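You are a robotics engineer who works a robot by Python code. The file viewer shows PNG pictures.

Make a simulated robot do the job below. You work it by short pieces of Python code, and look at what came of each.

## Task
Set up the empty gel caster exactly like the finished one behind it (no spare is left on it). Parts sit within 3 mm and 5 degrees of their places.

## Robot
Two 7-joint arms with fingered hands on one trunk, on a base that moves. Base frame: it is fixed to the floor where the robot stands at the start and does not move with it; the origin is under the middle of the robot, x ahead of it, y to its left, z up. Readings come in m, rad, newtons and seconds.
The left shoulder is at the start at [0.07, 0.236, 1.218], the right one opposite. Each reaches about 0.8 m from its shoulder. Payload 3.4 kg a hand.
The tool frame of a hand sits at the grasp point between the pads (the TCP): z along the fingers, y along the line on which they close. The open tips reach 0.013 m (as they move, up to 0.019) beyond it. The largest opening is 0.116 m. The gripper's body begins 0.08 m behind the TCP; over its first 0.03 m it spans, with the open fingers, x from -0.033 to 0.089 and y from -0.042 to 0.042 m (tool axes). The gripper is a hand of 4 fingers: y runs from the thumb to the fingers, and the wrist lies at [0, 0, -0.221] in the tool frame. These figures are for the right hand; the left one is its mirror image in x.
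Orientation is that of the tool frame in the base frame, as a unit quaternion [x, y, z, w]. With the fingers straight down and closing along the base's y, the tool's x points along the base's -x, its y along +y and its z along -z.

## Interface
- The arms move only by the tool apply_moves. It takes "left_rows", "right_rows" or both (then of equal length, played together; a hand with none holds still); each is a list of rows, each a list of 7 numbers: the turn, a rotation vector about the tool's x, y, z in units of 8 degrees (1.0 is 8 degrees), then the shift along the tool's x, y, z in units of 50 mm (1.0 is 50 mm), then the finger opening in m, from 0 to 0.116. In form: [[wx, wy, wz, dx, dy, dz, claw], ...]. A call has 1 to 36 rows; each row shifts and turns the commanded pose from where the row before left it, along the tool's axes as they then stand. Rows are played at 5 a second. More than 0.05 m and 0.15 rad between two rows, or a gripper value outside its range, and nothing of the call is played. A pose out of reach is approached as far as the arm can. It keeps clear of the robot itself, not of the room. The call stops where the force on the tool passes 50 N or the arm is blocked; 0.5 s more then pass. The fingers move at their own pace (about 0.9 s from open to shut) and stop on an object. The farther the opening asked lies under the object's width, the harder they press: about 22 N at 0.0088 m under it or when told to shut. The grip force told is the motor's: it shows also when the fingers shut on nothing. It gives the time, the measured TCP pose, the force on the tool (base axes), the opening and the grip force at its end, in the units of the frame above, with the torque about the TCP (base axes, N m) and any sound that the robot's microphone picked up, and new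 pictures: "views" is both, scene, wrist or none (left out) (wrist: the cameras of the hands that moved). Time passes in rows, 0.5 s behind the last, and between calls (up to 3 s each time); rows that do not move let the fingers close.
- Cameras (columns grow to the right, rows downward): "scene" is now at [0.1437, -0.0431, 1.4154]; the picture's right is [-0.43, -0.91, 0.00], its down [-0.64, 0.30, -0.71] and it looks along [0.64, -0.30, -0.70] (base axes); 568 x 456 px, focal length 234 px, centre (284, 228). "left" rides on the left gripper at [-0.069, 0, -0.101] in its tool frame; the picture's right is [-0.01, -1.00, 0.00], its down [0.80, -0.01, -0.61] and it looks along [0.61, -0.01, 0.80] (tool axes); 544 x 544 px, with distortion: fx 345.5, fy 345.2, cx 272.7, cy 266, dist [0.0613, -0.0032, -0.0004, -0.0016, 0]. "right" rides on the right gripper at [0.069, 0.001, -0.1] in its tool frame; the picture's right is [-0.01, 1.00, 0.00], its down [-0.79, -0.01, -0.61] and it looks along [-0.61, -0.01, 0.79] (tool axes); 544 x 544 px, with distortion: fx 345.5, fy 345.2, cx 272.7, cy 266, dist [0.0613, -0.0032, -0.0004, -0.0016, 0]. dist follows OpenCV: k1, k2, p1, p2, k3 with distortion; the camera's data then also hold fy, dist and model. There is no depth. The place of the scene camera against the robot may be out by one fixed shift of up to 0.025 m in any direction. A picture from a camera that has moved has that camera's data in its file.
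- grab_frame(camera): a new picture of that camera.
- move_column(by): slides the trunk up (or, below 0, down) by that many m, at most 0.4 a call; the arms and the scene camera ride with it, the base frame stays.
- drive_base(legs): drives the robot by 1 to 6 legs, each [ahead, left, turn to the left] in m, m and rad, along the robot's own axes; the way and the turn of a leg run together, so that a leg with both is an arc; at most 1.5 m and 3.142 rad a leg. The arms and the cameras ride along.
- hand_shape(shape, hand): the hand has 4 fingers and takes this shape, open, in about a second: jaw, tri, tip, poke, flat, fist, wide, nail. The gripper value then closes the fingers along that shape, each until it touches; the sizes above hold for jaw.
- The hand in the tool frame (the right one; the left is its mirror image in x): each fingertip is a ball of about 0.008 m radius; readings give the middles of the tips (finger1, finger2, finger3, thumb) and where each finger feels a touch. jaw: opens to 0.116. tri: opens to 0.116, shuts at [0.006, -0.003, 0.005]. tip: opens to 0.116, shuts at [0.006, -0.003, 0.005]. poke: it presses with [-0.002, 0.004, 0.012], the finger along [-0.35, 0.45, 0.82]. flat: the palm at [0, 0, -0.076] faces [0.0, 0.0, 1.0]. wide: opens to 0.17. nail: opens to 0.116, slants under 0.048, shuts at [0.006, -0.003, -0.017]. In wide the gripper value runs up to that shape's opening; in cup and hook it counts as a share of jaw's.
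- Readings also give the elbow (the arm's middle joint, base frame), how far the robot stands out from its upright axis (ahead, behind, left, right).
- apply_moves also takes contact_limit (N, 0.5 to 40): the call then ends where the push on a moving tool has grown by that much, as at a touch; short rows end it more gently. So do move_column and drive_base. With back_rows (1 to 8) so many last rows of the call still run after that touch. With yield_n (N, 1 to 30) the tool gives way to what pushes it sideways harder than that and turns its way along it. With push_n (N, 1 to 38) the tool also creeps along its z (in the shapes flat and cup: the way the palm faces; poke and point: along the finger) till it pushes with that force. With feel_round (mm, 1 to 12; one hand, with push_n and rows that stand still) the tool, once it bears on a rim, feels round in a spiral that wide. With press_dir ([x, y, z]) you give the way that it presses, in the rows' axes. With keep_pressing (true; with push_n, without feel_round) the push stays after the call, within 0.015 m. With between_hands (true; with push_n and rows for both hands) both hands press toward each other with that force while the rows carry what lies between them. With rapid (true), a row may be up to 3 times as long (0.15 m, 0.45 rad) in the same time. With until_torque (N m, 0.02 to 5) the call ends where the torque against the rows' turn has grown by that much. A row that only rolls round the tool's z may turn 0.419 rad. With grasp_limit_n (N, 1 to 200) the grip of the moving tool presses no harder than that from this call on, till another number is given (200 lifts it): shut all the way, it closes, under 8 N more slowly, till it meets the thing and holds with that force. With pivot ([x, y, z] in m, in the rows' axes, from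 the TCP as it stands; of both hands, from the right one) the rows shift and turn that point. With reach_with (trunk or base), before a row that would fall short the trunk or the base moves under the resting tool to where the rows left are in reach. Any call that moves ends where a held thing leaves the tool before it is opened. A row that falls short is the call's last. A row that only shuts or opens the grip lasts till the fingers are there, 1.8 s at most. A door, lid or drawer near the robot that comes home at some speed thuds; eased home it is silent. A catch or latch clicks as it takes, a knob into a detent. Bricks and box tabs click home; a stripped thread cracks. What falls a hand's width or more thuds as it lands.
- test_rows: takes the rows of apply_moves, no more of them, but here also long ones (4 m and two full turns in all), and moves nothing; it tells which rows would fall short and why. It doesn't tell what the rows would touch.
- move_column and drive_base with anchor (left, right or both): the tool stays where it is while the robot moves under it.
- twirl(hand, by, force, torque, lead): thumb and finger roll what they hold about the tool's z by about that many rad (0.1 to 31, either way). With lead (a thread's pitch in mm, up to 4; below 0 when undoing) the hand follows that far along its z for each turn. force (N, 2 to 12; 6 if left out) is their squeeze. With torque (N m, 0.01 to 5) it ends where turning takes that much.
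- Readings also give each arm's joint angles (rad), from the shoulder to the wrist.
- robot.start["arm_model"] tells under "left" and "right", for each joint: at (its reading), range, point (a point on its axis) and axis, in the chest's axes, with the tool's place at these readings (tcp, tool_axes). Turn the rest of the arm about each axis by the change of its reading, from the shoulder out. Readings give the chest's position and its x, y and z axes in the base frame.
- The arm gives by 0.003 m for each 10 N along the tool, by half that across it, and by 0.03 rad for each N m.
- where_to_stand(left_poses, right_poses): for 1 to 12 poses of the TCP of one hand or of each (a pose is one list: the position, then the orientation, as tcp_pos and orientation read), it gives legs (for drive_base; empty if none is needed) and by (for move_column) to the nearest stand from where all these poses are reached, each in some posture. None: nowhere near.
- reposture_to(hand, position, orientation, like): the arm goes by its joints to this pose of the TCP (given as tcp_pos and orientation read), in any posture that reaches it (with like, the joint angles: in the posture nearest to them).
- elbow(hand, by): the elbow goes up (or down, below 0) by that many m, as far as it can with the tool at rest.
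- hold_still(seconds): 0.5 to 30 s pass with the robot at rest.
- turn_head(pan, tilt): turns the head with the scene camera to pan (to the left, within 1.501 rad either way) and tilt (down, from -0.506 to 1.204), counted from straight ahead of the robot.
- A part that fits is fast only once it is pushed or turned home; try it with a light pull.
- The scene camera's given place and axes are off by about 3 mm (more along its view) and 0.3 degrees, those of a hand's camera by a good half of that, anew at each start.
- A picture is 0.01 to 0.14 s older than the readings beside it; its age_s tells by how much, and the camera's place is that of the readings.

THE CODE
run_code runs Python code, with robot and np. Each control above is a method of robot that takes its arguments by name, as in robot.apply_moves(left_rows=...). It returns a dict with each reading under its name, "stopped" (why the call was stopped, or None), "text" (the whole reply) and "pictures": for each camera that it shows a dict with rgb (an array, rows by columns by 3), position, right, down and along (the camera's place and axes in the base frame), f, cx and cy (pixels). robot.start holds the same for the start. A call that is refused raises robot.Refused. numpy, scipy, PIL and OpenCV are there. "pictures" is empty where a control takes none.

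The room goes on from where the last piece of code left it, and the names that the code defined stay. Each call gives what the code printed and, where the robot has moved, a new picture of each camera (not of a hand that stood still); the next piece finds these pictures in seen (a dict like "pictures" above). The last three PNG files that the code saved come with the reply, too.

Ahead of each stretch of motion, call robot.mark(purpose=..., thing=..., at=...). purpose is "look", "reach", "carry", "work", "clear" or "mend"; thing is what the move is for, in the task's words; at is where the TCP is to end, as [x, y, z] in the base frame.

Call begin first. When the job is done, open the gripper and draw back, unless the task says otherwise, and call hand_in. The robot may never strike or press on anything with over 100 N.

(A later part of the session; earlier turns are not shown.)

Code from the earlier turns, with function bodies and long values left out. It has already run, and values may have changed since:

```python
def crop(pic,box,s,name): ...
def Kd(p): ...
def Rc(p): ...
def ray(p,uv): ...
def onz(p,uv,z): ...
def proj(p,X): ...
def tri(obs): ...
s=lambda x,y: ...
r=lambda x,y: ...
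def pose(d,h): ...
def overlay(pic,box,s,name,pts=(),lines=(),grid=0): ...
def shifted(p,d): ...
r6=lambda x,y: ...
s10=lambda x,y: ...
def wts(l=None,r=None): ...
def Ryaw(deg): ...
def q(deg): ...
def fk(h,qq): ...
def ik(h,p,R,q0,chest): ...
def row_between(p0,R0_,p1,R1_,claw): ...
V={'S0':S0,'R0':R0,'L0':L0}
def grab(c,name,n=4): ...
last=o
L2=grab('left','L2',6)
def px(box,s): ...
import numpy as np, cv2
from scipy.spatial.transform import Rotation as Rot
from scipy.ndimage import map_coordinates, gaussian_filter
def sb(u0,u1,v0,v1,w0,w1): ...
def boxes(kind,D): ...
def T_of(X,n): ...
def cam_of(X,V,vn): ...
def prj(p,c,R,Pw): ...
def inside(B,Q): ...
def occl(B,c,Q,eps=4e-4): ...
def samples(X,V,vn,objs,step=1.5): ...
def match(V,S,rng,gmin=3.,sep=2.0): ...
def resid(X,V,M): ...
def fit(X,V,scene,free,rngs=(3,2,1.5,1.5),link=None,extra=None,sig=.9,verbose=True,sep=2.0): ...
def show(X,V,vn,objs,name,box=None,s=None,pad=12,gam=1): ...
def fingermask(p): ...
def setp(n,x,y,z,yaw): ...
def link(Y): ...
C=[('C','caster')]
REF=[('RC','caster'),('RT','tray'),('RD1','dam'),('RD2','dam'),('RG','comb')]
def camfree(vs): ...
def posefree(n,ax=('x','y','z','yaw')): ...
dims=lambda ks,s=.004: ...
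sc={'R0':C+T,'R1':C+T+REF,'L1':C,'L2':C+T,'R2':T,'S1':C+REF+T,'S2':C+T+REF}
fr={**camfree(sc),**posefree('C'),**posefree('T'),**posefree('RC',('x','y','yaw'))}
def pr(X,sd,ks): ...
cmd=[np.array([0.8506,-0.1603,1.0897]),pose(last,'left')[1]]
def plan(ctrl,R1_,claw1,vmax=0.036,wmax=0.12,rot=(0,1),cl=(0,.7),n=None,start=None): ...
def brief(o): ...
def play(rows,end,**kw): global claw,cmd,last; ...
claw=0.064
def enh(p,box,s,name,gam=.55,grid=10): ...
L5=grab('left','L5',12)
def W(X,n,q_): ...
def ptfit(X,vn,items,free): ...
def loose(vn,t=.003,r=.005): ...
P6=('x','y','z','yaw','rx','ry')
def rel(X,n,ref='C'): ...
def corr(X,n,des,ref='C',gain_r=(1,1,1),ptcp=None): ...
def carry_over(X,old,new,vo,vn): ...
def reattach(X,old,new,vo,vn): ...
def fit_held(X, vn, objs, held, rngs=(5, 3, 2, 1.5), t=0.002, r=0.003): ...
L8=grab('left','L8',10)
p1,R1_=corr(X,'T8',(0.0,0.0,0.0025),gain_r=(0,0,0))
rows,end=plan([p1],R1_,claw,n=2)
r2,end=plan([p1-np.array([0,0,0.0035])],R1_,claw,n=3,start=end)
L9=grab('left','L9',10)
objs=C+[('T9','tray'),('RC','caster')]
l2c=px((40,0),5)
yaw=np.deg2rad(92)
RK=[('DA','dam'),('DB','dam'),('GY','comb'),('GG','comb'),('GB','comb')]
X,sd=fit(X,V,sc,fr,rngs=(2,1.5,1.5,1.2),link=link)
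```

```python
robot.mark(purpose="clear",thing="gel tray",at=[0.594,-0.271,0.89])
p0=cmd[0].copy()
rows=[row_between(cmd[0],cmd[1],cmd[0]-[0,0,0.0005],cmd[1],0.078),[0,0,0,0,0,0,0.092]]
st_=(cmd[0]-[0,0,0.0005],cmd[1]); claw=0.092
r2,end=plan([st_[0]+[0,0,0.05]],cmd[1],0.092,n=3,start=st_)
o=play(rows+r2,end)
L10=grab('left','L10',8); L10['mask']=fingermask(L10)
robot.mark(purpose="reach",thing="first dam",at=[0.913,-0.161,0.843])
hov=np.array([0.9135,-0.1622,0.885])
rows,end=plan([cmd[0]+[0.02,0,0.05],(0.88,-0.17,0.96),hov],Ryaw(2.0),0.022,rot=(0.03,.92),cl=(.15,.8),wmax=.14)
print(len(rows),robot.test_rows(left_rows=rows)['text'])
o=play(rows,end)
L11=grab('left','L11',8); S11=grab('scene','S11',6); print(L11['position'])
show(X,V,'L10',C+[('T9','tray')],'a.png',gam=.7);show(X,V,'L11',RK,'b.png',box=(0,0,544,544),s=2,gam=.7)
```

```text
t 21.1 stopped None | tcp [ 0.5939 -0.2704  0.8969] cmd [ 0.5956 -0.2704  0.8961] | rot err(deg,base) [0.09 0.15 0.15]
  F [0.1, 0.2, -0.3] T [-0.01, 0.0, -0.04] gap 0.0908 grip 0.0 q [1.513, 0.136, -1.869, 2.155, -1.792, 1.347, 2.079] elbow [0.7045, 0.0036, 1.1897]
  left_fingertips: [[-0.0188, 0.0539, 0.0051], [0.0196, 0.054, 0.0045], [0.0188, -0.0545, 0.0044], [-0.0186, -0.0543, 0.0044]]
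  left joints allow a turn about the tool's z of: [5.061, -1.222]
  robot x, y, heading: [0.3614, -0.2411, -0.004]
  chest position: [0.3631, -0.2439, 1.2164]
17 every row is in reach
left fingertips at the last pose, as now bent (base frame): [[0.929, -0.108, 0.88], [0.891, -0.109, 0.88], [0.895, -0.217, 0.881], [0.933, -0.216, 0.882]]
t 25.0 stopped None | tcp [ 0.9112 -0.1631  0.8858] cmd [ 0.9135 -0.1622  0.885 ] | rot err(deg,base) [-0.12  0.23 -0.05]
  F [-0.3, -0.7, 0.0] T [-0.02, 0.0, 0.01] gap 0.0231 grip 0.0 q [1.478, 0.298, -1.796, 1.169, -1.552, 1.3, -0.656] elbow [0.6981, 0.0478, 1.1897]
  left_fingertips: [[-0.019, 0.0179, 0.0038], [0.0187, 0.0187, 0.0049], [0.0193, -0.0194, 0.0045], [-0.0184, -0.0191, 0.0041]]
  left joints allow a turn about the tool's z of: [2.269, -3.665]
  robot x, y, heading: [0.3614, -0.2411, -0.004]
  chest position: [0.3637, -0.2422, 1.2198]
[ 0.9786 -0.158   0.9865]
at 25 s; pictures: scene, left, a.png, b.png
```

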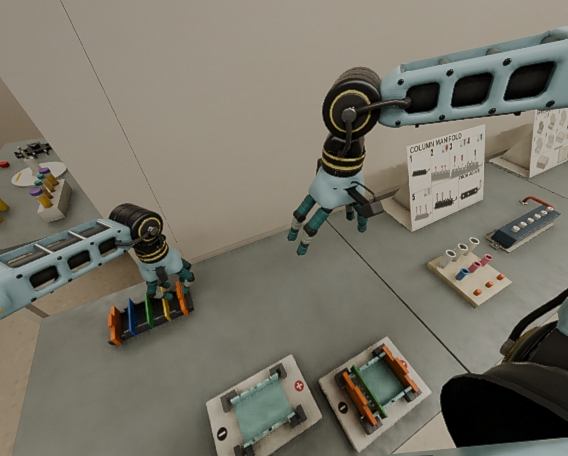

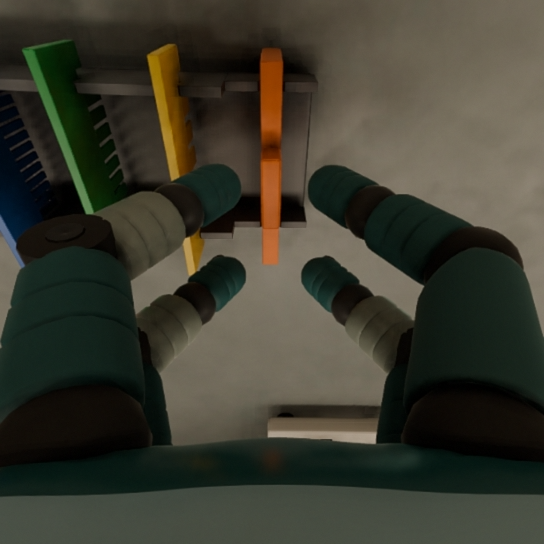

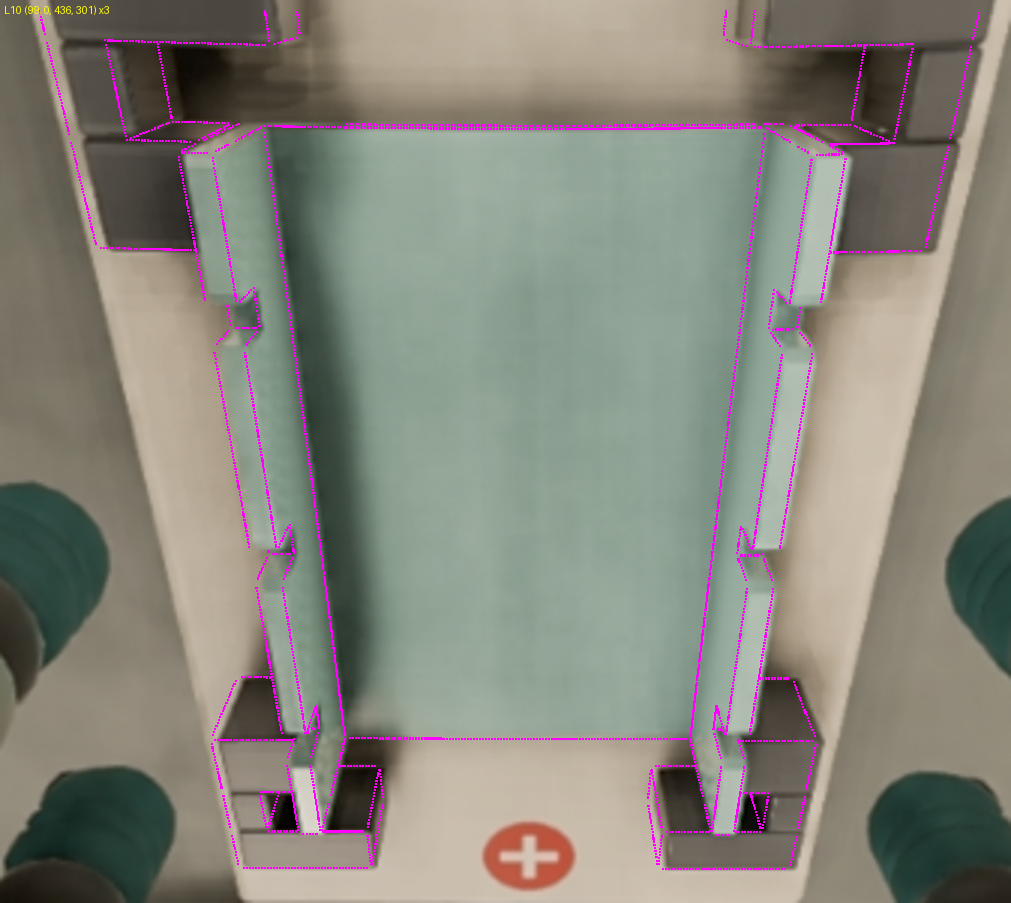

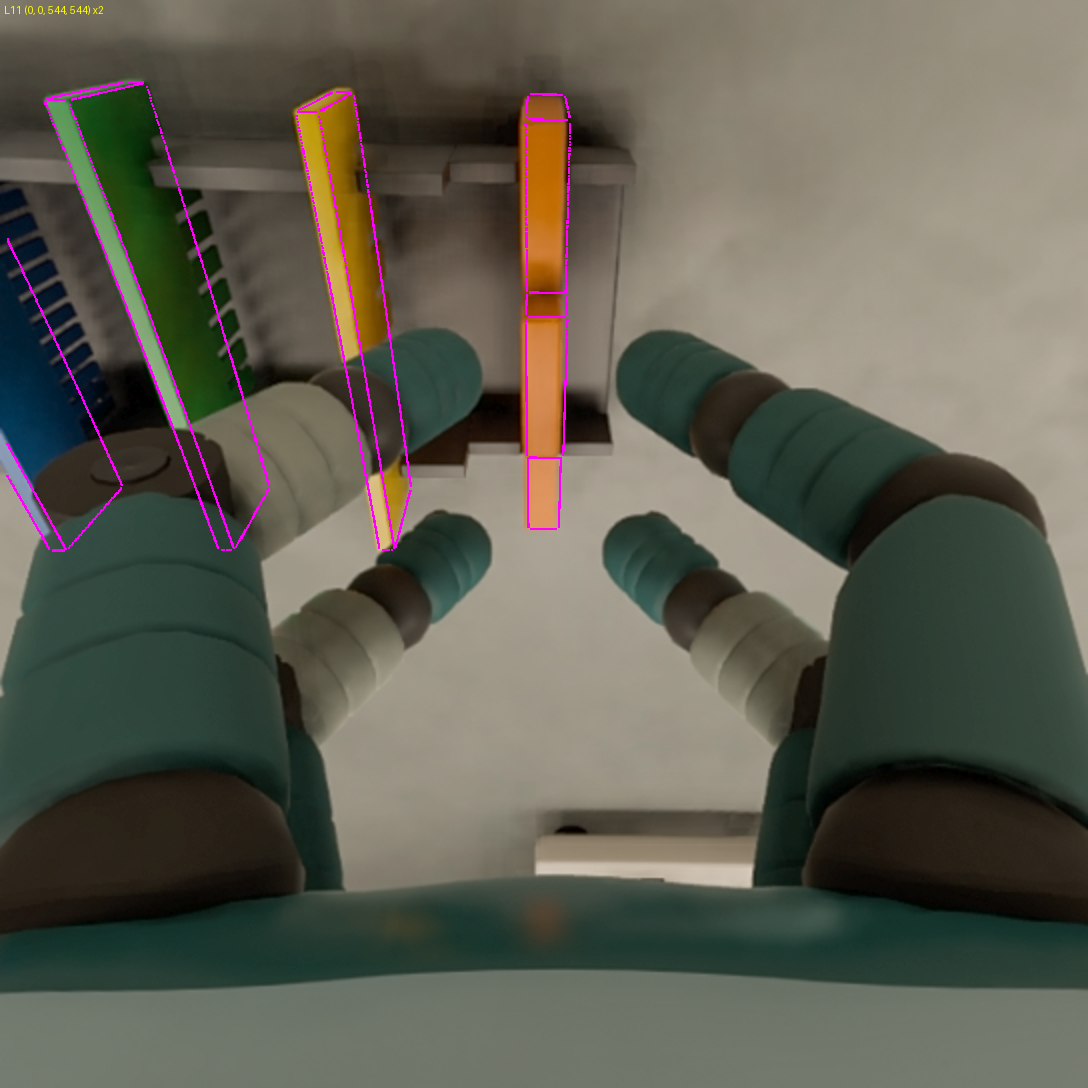

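```python
def automask(p,polys):
    m=np.zeros((544,544),np.uint8)
    for q_ in polys: cv2.fillPoly(m,[np.array(q_)],1)
    return m>0
def mask_narrow(inl,inr):
    return automask(None,[[(0,270),(14,232),(60,210),(95,208),(150,187),(200,160),(inl-12,160),(inl,175),(inl,203),(200,236),(135,282),(140,305),(190,275),(212,251),(inl-2,253),(inl+5,275),(inl,300),(160,375),(176,440),(372,440),(385,375),(inr-1,300),(inr-6,270),(inr+5,252),(340,255),(412,312),(420,288),(330,228),(inr,203),(inr,175),(inr+12,160),(350,162),(480,222),(544,270),(544,544),(0,544)]])
L11['mask']=mask_narrow(244,305)
pT,RT_=pose(last,'left')
def on_plane_tool(vn,uv,xt):
    c,R=cam_of(X,V,vn);K,d=Kd(V[vn]);x=cv2.undistortPoints(np.array([[uv]],float),K,d)[0,0];v=RT_.T@R@np.array([x[0],x[1],1]);o=RT_.T@(c-pT);return (o+v*(xt-o[0])/v[0])*1000
for n,uv,xt in [('tip',(218,187),-.019),('dip',(179,209),-.019),('mid',(135,232),-.019),('tip far',(229,275),.019),('dip far',(194,304),.019),('mid far',(160,332),.019),('thumb tip',(332,188),-.019),('thumb dip',(371,211),-.019),('thumb mid',(420,240),-.019)]:
    print(n,on_plane_tool('L11',uv,xt))
X.update({'T10.'+a:X['T9.'+a] for a in('x','y','yaw')});X['T10.z']=X['C.z']
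sc['L10']=C+[('T10','tray')];sc['L11']=RK
fr.update(camfree(['L10','L11']));fr.update(posefree('T10'));fr['DA.ry']=(0,.02);fr['GG.ry']=(0,.03);fr['GY.ry']=(0,.03);fr['GB.ry']=(0,.03);fr['DB.ry']=(0,.02)
X,sd=fit(X,V,{k:sc[k] for k in('L10','L11')},{**loose('L10'),**loose('L11')},rngs=(4,3,2))
X,sd=fit(X,V,sc,fr,rngs=(2,1.5,1.2),link=link,verbose=False)
pr(X,sd,[k for k in fr if k.startswith(('mL','C.','D','G','d','c','tab','L10','L11','RG'))]);rel(X,'T10')
def in_tool(X,n,vn):
    # part pose in the tool frame by the camera's fixed mount
    c,R=cam_of(X,V,vn);t,Ro=T_of(X,n);return R.T@(t-c),R.T@Ro
# camera mount in tool frame: mean over readings
print('cam in tool',RT_.T@(cam_of(X,V,'L11')[0]-pT)*1000)
print('DA in tool',RT_.T@(T_of(X,'DA')[0]-pT)*1000)
show(X,V,'L11',RK,'a.png',box=(0,25,330,290),gam=.6)
```

```text
tip [-19.      19.2703   0.6948]
dip [-19.      28.3865 -13.9835]
mid [-19.      36.7086 -26.304 ]
tip far [19.     18.7367  3.7265]
dip far [ 19.      29.3869 -12.5254]
mid far [ 19.      37.8414 -25.3678]
thumb tip [-19.     -16.6092   0.5325]
thumb dip [-19.     -25.4416 -14.4754]
thumb mid [-19.     -34.0092 -29.3274]
L10/C n615 0.79; L10/T10 n1000 0.29; L11/DA n321 0.37; L11/GY n253 0.26; L11/GG n273 0.26; L11/GB n38 0.17
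mL.tx -0.69±0.52, mL.rx -0.14±0.05, mL.ty 0.90±0.52, mL.ry 0.19±0.07, mL.tz 0.15±0.59, mL.rz 0.02±0.07, C.x 592.80±0.53, C.y -269.81±0.52, C.z 823.62±0.46, C.yaw 91.69±0.08, dt 8.11±0.05, dl 45.84±0.15, dh 35.97±0.32, dH 49.54±0.36, tabl 15.70±0.09, ct 3.67±0.04, cl 47.73±0.19, ch 29.59±0.49, RG.du 32.20±0.60, RG.dv 0.52±1.02, RG.dz 20.28±2.68, DA.x 913.33±0.54, DA.y -160.61±0.56, DA.z 806.53±0.71, DA.yaw 91.87±0.12, DB.x 907.91±0.64, DB.y -0.47±0.74, DB.z 806.01±0.86, DB.yaw 92.05±0.28, GY.x 911.79±0.57, GY.y -120.59±0.58, GY.z 818.73±0.95, GY.yaw 91.99±0.12, GG.x 910.49±0.59, GG.y -80.70±0.64, GG.z 819.07±0.89, GG.yaw 91.97±0.13, GB.x 909.21±0.65, GB.y -40.42±0.70, GB.z 818.98±0.88, GB.yaw 91.96±0.25, L10.tx -0.57±0.46, L10.rx -0.00±0.06, L10.ty 0.10±0.46, L10.ry -0.02±0.06, L10.tz -0.15±0.34, L10.rz 0.03±0.05, L11.tx 0.11±0.44, L11.rx 0.02±0.08, L11.ty -0.45±0.41, L11.ry 0.01±0.07, L11.tz 0.44±0.43, L11.rz 0.03±0.07, DA.ry 0.01±0.19, GG.ry 0.28±0.44, GY.ry 0.24±0.27, GB.ry -0.38±0.57, DB.ry -0.54±0.39
T10 in C pos mm [ 0.54  0.45 -0.18] rot deg (u,v,w) [0.   0.   0.07]
cam in tool [ -66.4119    2.8385 -101.8408]
DA in tool [-2.5334  2.5672 79.2566]
at 25 s; pictures: a.png
```

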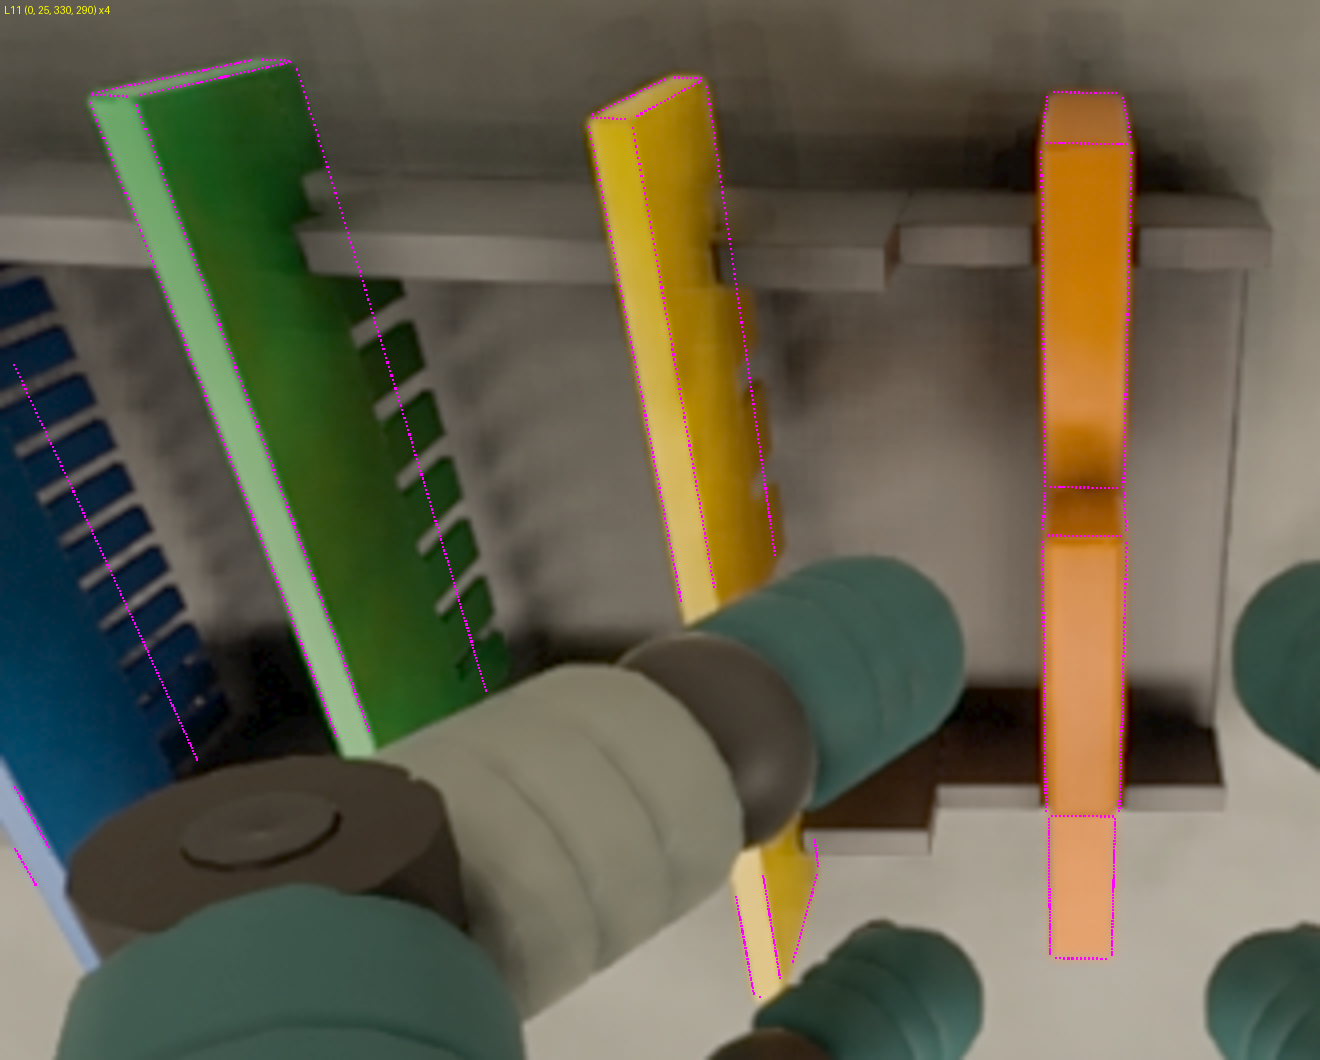

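```python
# camera mount in the tool frame
Mn=np.array([[-0.0092,-1,0.0007],[0.7935,-0.0077,-0.6086],[0.6086,-0.005,0.7935]]).T
u_,s_,vt=np.linalg.svd(Mn);Mn=u_@vt
def tcp_vis(X,vn):
    c,R=cam_of(X,V,vn);M=Mn@Rot.from_rotvec([X['mL.rx'],X['mL.ry'],X['mL.rz']]).as_matrix();Rt=R@M.T
    return c-Rt@np.array([-0.0682,0.0002,-0.1014]),Rt
pv,Rv=tcp_vis(X,'L11');print(pv,cmd[0],np.rad2deg(Rot.from_matrix(Rv@cmd[1].T).as_rotvec()))
goal=W(X,'DA',(0,0,0.0352)); print('goal',goal,'delta',(goal-pv)*1000)
p1=cmd[0]+goal-pv
rows,end=plan([(p1[0],p1[1],cmd[0][2]-0.015),p1],Ryaw(1.6),0.017,n=5,cl=(0,.2))
robot.mark(purpose="reach",thing="first dam",at=list(map(float,goal)))
o=play(rows,end,contact_limit=5)
L12=grab('left','L12',6); L12['mask']=mask_narrow(252,297)
for a in 'xyz': X['L12.t'+a]=0;X['L12.r'+a]=0
X,sd=fit(X,V,{'L12':RK},loose('L12',.0015,.002),rngs=(6,4,2,1.5))
pv,Rv=tcp_vis(X,'L12');t,R=T_of(X,'DA');print('TCP in dam frame',R.T@(pv-t)*1000)
show(X,V,'L12',RK,'a.png',box=(0,0,544,440),s=2,gam=.6)
```

```text
[ 0.9097 -0.1607  0.886 ] [ 0.9135 -0.1622  0.885 ] [-0.2673 -0.0076 -0.0926]
goal [ 0.9133 -0.1606  0.8417] delta [  3.5923   0.1329 -44.2412]
t 27.4 stopped None | tcp [ 0.9165 -0.1623  0.841 ] cmd [ 0.9171 -0.1621  0.8408] | rot err(deg,base) [-0.23 -0.12  0.35]
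  F [-0.2, -0.1, -0.3] T [-0.02, 0.01, 0.01] gap 0.0176 grip 0.2 q [1.391, 0.237, -1.817, 1.04, -1.578, 1.23, -0.709] elbow [0.6985, 0.0305, 1.1657]
  left_fingertips: [[-0.0184, 0.0159, 0.0038], [0.0185, 0.0154, 0.004], [0.0192, -0.0168, 0.0037], [-0.0194, -0.0174, 0.0055]]
  left joints allow a turn about the tool's z of: [2.269, -3.665]
  robot x, y, heading: [0.3614, -0.2411, -0.004]
  chest position: [0.3635, -0.2422, 1.2198]
L12/DA n304 0.21; L12/GY n179 0.28; L12/GG n42 0.19
TCP in dam frame [-1.2843 -0.4675 33.7691]
at 27 s; pictures: scene, left, a.png
```

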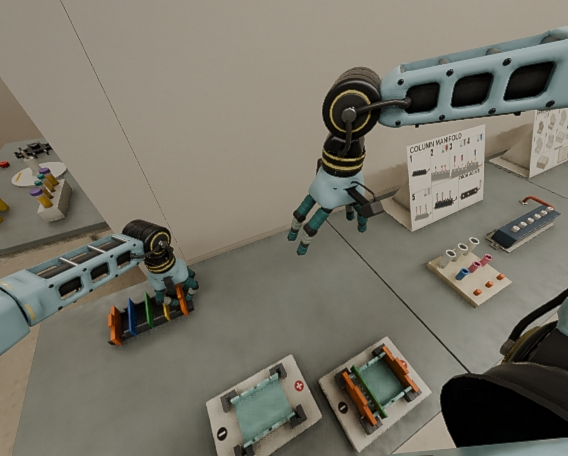

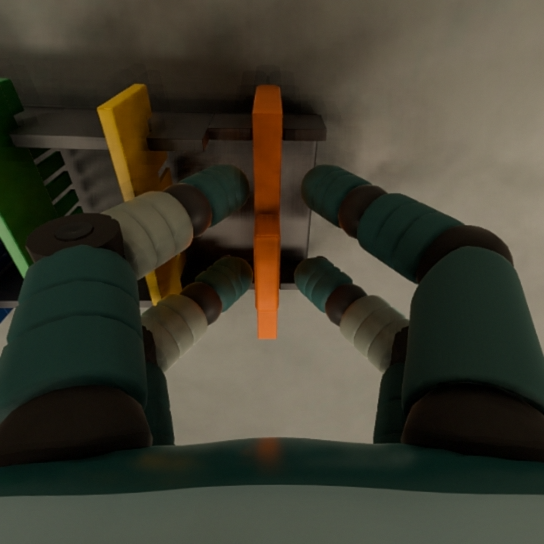

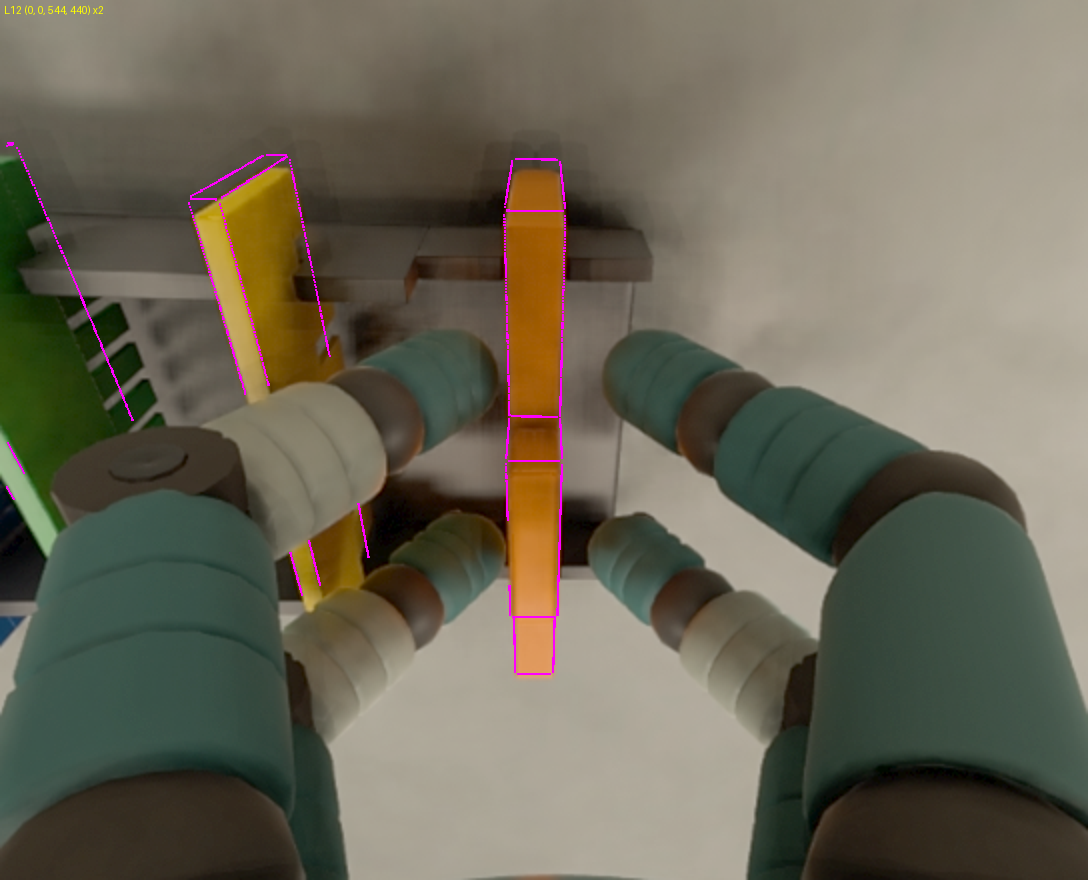

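```python
def refit_cam(X,vn,objs,t=.002,r=.002,rngs=(4,3,2,1.5),grid=(-.003,-.0015,0,.0015,.003),verbose=True):
    # coarse search over x,y by edge strength, then the edge fit
    p=V[vn];im=gaussian_filter(p['f32'],(1,1,0));gx=np.gradient(im,axis=1);gy=np.gradient(im,axis=0)
    X=dict(X)
    for a in 'xyz': X[vn+'.t'+a]=0;X[vn+'.r'+a]=0
    S=samples(X,V,vn,objs);Pw=[];N=[]
    for s_ in S:
        B=boxes(s_['k'],X);t_,R=T_of(X,s_['n']);Pw.append((B[s_['bi'],0]+s_['W']*(B[s_['bi'],1]-B[s_['bi'],0]))@R.T+t_);N.append(s_['nr'])
    Pw=np.vstack(Pw);N=np.vstack(N);c,R=cam_of(X,V,vn);best=(-1,)
    for dx in np.arange(-.005,.0051,.0005):
        for dy in np.arange(-.005,.0051,.0005):
            for dz in(-.002,-.001,0,.001,.002):
                uv=np.clip(np.round(prj(p,c+[dx,dy,dz],R,Pw)).astype(int),0,543)
                g=np.linalg.norm(gx[uv[:,1],uv[:,0]]*N[:,:1]+gy[uv[:,1],uv[:,0]]*N[:,1:],axis=1);sc_=np.sqrt(g).sum()
                if sc_>best[0]: best=(sc_,dx,dy,dz)
    X.update(zip([vn+'.t'+a for a in 'xyz'],best[1:]))
    X,sd=fit(X,V,{vn:objs},loose(vn,t,r),rngs=rngs[1:],verbose=verbose);pr(X,sd,list(loose(vn)));return X
X=refit_cam(X,'L12',RK)
pv,Rv=tcp_vis(X,'L12');t,R=T_of(X,'DA');print('TCP in dam frame',R.T@(pv-t)*1000,np.rad2deg(Rot.from_matrix(Rv@Ryaw(1.87).T).as_rotvec()))
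show(X,V,'L12',RK,'a.png',box=(0,60,400,360),s=3,gam=.6)
```

```text
L12/DA n362 0.21; L12/GY n216 0.26; L12/GG n43 0.21
L12.tx 2.38±0.15, L12.ty -0.70±0.11, L12.tz -0.57±0.11, L12.rx -0.02±0.06, L12.ry 0.07±0.08, L12.rz -0.05±0.04
TCP in dam frame [-1.2859 -2.3982 33.8474] [-0.1898 -0.156   0.0871]
at 27 s; pictures: a.png
```

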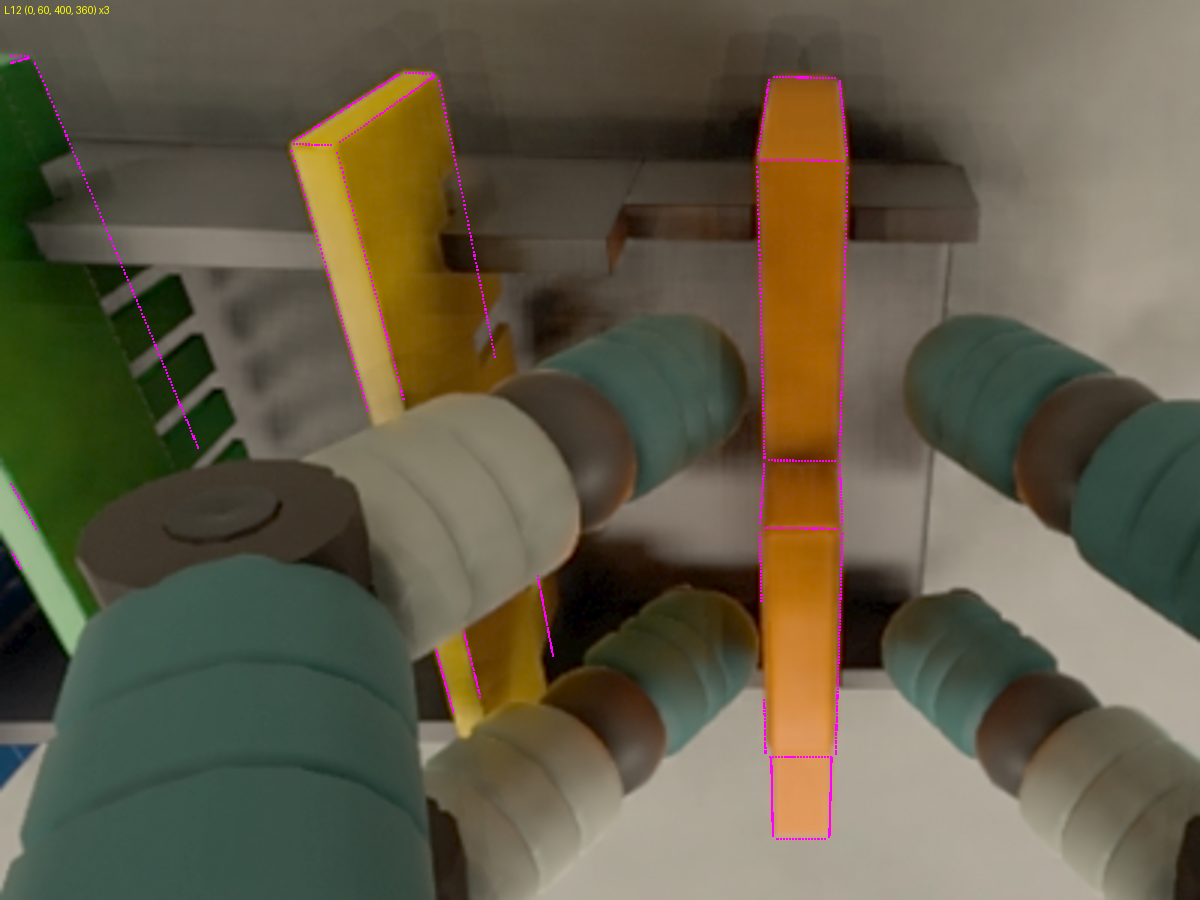

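```python
p1=cmd[0]+np.array([-0.0018,0.002,0.0007])
rows=[row_between(cmd[0],cmd[1],p1,cmd[1],0.013),[0,0,0,0,0,0,0.0],[0,0,0,0,0,0,0.0]]
robot.mark(purpose="reach",thing="first dam",at=[0.9135,-0.1606,0.841])
o=play(rows,(p1,cmd[1]),grasp_limit_n=16)
L13=grab('left','L13',6); L13['mask']=mask_narrow(256,293)
X=refit_cam(X,'L13',[r_ for r_ in RK if r_[0]!='DA']+[('DA','dam')])
pv,Rv=tcp_vis(X,'L13');t,R=T_of(X,'DA');print('TCP in dam frame',R.T@(pv-t)*1000,np.rad2deg(Rot.from_matrix(Rv@Ryaw(1.87).T).as_rotvec()))
show(X,V,'L13',RK,'a.png',box=(0,60,400,360),s=3,gam=.6)
```

```text
t 28.6 stopped None | tcp [ 0.9136 -0.1599  0.8418] cmd [ 0.9153 -0.1601  0.8415] | rot err(deg,base) [-0.11 -0.   -0.22]
  F [0.6, -0.2, -0.6] T [0.05, 0.04, 0.02] gap 0.0121 grip 16.6 q [1.395, 0.25, -1.819, 1.056, -1.58, 1.23, -0.712] elbow [0.6974, 0.0348, 1.1643]
  left_mean force: [0.1, -0.11, 0.02]
  left_fingertips: [[-0.0191, 0.0083, 0.0036], [0.019, 0.0095, 0.0023], [0.0189, -0.0098, 0.0036], [-0.0197, -0.0098, 0.0031]]
  left_touch: [[-0.0192, 0.0024, 0.0028], [0.0192, 0.004, 0.0031], [0.0188, -0.0043, 0.0035], [-0.019, -0.0046, 0.0028]]
  left joints allow a turn about the tool's z of: [2.269, -3.665]
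  robot x, y, heading: [0.3614, -0.2411, -0.004]
  chest position: [0.3636, -0.2422, 1.2198]
L13/GY n207 0.29; L13/GG n55 0.58; L13/DA n357 0.63
L13.tx 1.52±0.15, L13.ty 0.19±0.12, L13.tz -1.68±0.12, L13.rx 0.15±0.06, L13.ry 0.15±0.08, L13.rz 0.58±0.05
TCP in dam frame [ 1.5009 -1.2661 33.8423] [-0.0325 -0.0601  0.1132]
at 29 s; pictures: scene, left, a.png
```

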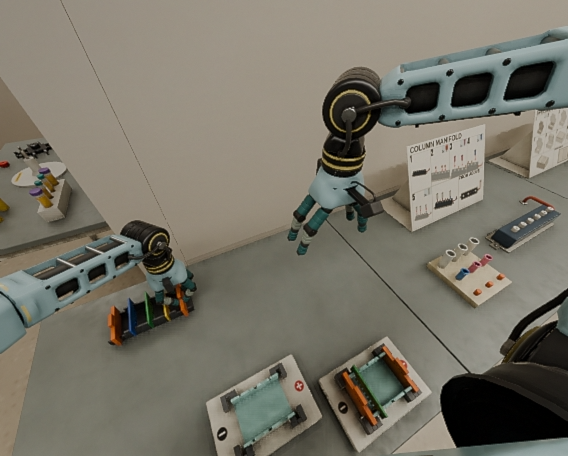

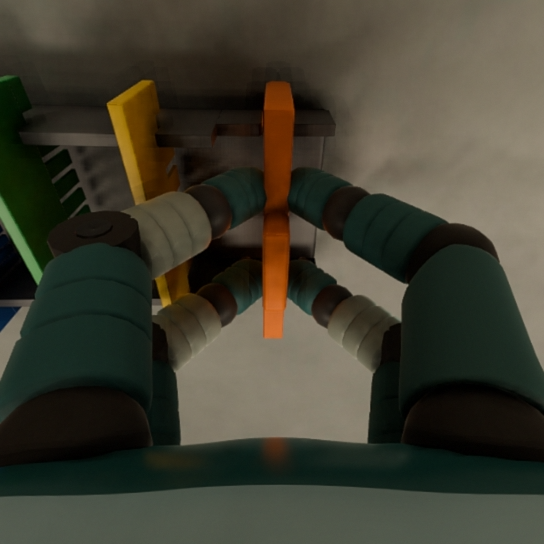

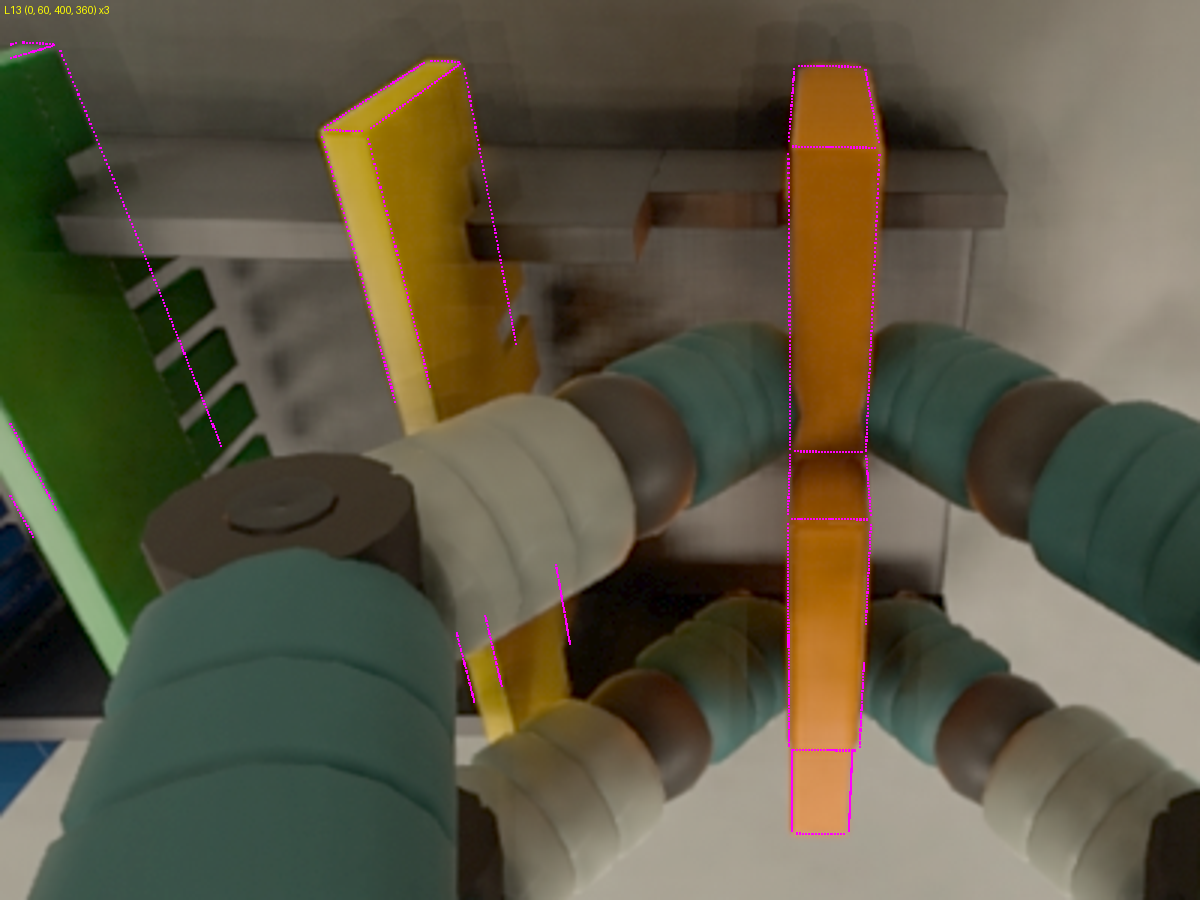

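```python
robot.mark(purpose="carry",thing="first dam",at=[0.595,-0.324,0.858])
hov=np.array([0.5975,-0.3235,0.898])
rows,end=plan([cmd[0]+[0,0,0.034]],cmd[1],0.0,n=3)
r2,end=plan([end[0]+[0,0,0.05],(0.70,-0.28,0.935),(hov[0],hov[1],0.95),hov],Ryaw(1.4),0.0,start=end)
print(len(rows+r2),robot.test_rows(left_rows=rows+r2)['text'])
o=play(rows+r2,end)
L14=grab('left','L14',10); L14['mask']=mask_narrow(258,291)
print(np.abs(L14['f32']-L13['f32'])[200:330,266:284].mean())
for a in 'xyz': X['L14.t'+a]=0;X['L14.r'+a]=0
X=reattach(X,'DA','H14','L13','L14')
CT=C+[('T10','tray')]
show(X,V,'L14',CT+[('H14','dam')],'a.png',box=(0,0,544,440),s=2,gam=.6)
```

```text
17 every row is in reach
left fingertips at the last pose, as now bent (base frame): [[0.615, -0.314, 0.895], [0.577, -0.315, 0.895], [0.577, -0.334, 0.895], [0.615, -0.333, 0.895]]
t 32.5 stopped None | tcp [ 0.5955 -0.3249  0.8999] cmd [ 0.5975 -0.3235  0.898 ] | rot err(deg,base) [ 0.    0.   -0.02]
  F [-1.2, 0.8, -0.8] T [-0.01, 0.0, -0.01] gap 0.0122 grip 16.3 q [1.532, -0.056, -1.848, 1.963, -1.717, 1.332, 0.499] elbow [0.7032, -0.0469, 1.1956]
  left_fingertips: [[-0.0186, 0.0081, 0.003], [0.019, 0.0095, 0.0023], [0.0189, -0.0098, 0.0036], [-0.0197, -0.0098, 0.0031]]
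  left_touch: [[-0.019, 0.003, 0.0027], [0.019, 0.0044, 0.0031], [0.0194, -0.0047, 0.0027], [-0.019, -0.0046, 0.0033]]
  left joints allow a turn about the tool's z of: [3.491, -2.793]
  robot x, y, heading: [0.3614, -0.2411, -0.004]
  chest position: [0.362, -0.2438, 1.215]
27.396101614434947
at 33 s; pictures: scene, left, a.png
```

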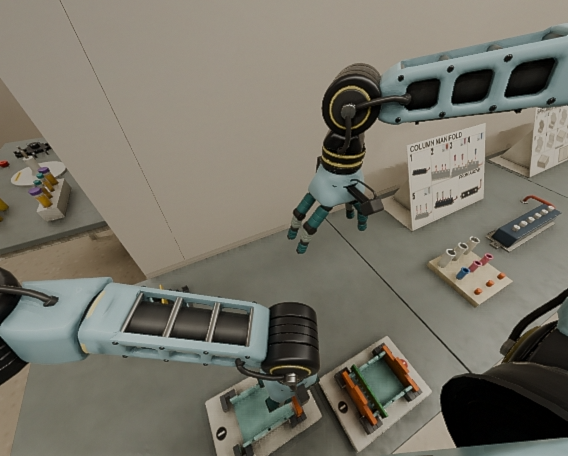

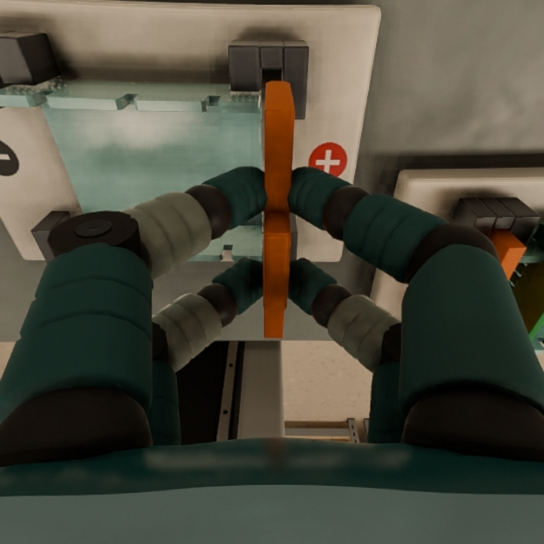

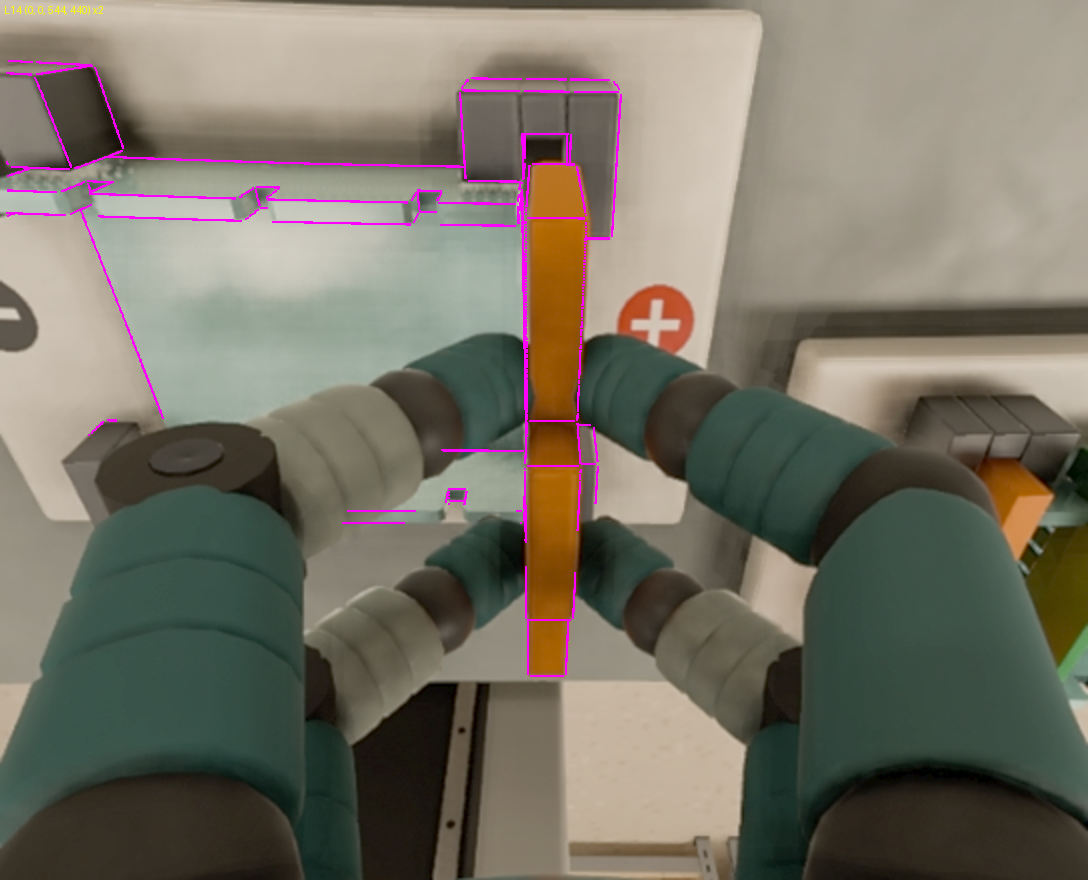

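```python
def mask_shut(inl=262,inr=291):
    return automask(None,[[(0,355),(25,280),(46,245),(46,230),(70,211),(125,209),(160,190),(186,187),(200,180),(230,165),(252,163),(inl,168),(inl,212),(232,230),(214,243),(210,256),(155,282),(154,308),(185,291),(212,278),(216,270),(244,256),(inl,258),(inl,302),(238,316),(220,336),(180,372),(182,436),(367,436),(369,372),(325,335),(312,318),(inr-2,302),(inr-2,258),(305,256),(340,279),(345,286),(398,315),(404,286),(342,245),(322,230),(inr,212),(inr,168),(300,163),(325,166),(352,183),(400,193),(445,221),(480,226),(500,252),(544,350),(544,544),(0,544)]])
L14['mask']=mask_shut(); L13['mask']=mask_shut()
X['T10.z']=X['C.z']
def fit_scene_held(X,vn,fixed,held,kind,prev=None,fitdims=None):
    objs=fixed+[(held,kind)]
    c0,Ra=cam_of(X,V,vn);t0,R0_=T_of(X,held);tl_,Rl=Ra.T@(t0-c0),Ra.T@R0_
    m0=V[vn]['mask'];S=samples(X,V,vn,[(held,kind)],step=1)
    hull=cv2.convexHull(np.vstack([s_['uv'] for s_ in S]).round().astype(np.int32));m=np.zeros((544,544),np.uint8);cv2.fillPoly(m,[hull],1)
    V[vn]['mask']=m0|(cv2.dilate(m,np.ones((7,7),np.uint8))>0)
    X=refit_cam(X,vn,fixed);V[vn]['mask']=m0
    c,R=cam_of(X,V,vn);t1=c+R@tl_;e=Rot.from_matrix(R@Rl).as_euler('ZYX')
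    X.update({held+'.x':t1[0],held+'.y':t1[1],held+'.z':t1[2],held+'.yaw':e[0],held+'.ry':e[1],held+'.rx':e[2]});rel(X,held)
    f={**loose(vn,.002,.002),**{held+'.'+a:(None,.002) for a in 'xyz'},**{held+'.'+a:(None,.02) for a in('yaw','rx','ry')}}
    if fitdims: f.update(fitdims)
    X,sd=fit(X,V,{vn:objs},f,rngs=(3,2,1.5,1.2));rel(X,held);pr(X,sd,[k for k in f if not k.startswith(vn)])
    return X
X=fit_scene_held(X,'L14',CT+[('RC','caster'),('RD1','dam')],'H14','dam')
show(X,V,'L14',CT+[('H14','dam')],'a.png',box=(190,25,350,175),gam=.6);show(X,V,'L14',CT+[('H14','dam')],'b.png',box=(190,190,350,350),gam=.6)
```

```text
L14/C n395 0.39; L14/T10 n599 0.40; L14/RC n154 0.25; L14/RD1 n18 0.69
L14.tx -0.47±0.15, L14.ty -0.81±0.13, L14.tz 0.21±0.10, L14.rx 0.15±0.04, L14.ry -0.23±0.05, L14.rz 0.00±0.02
H14 in C pos mm [-55.96   0.2   42.42] rot deg (u,v,w) [-0.23 -0.09 -0.4 ]
L14/C n349 0.43; L14/T10 n617 0.33; L14/RC n146 0.22; L14/RD1 n18 0.73; L14/H14 n304 0.22
H14 in C pos mm [-56.08  -0.13  42.78] rot deg (u,v,w) [-0.28 -0.13 -0.78]
H14.x 594.57±0.12, H14.y -325.86±0.11, H14.z 866.40±0.19, H14.yaw 90.91±0.05, H14.rx -0.27±0.13, H14.ry -0.13±0.14
at 33 s; pictures: a.png, b.png
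```

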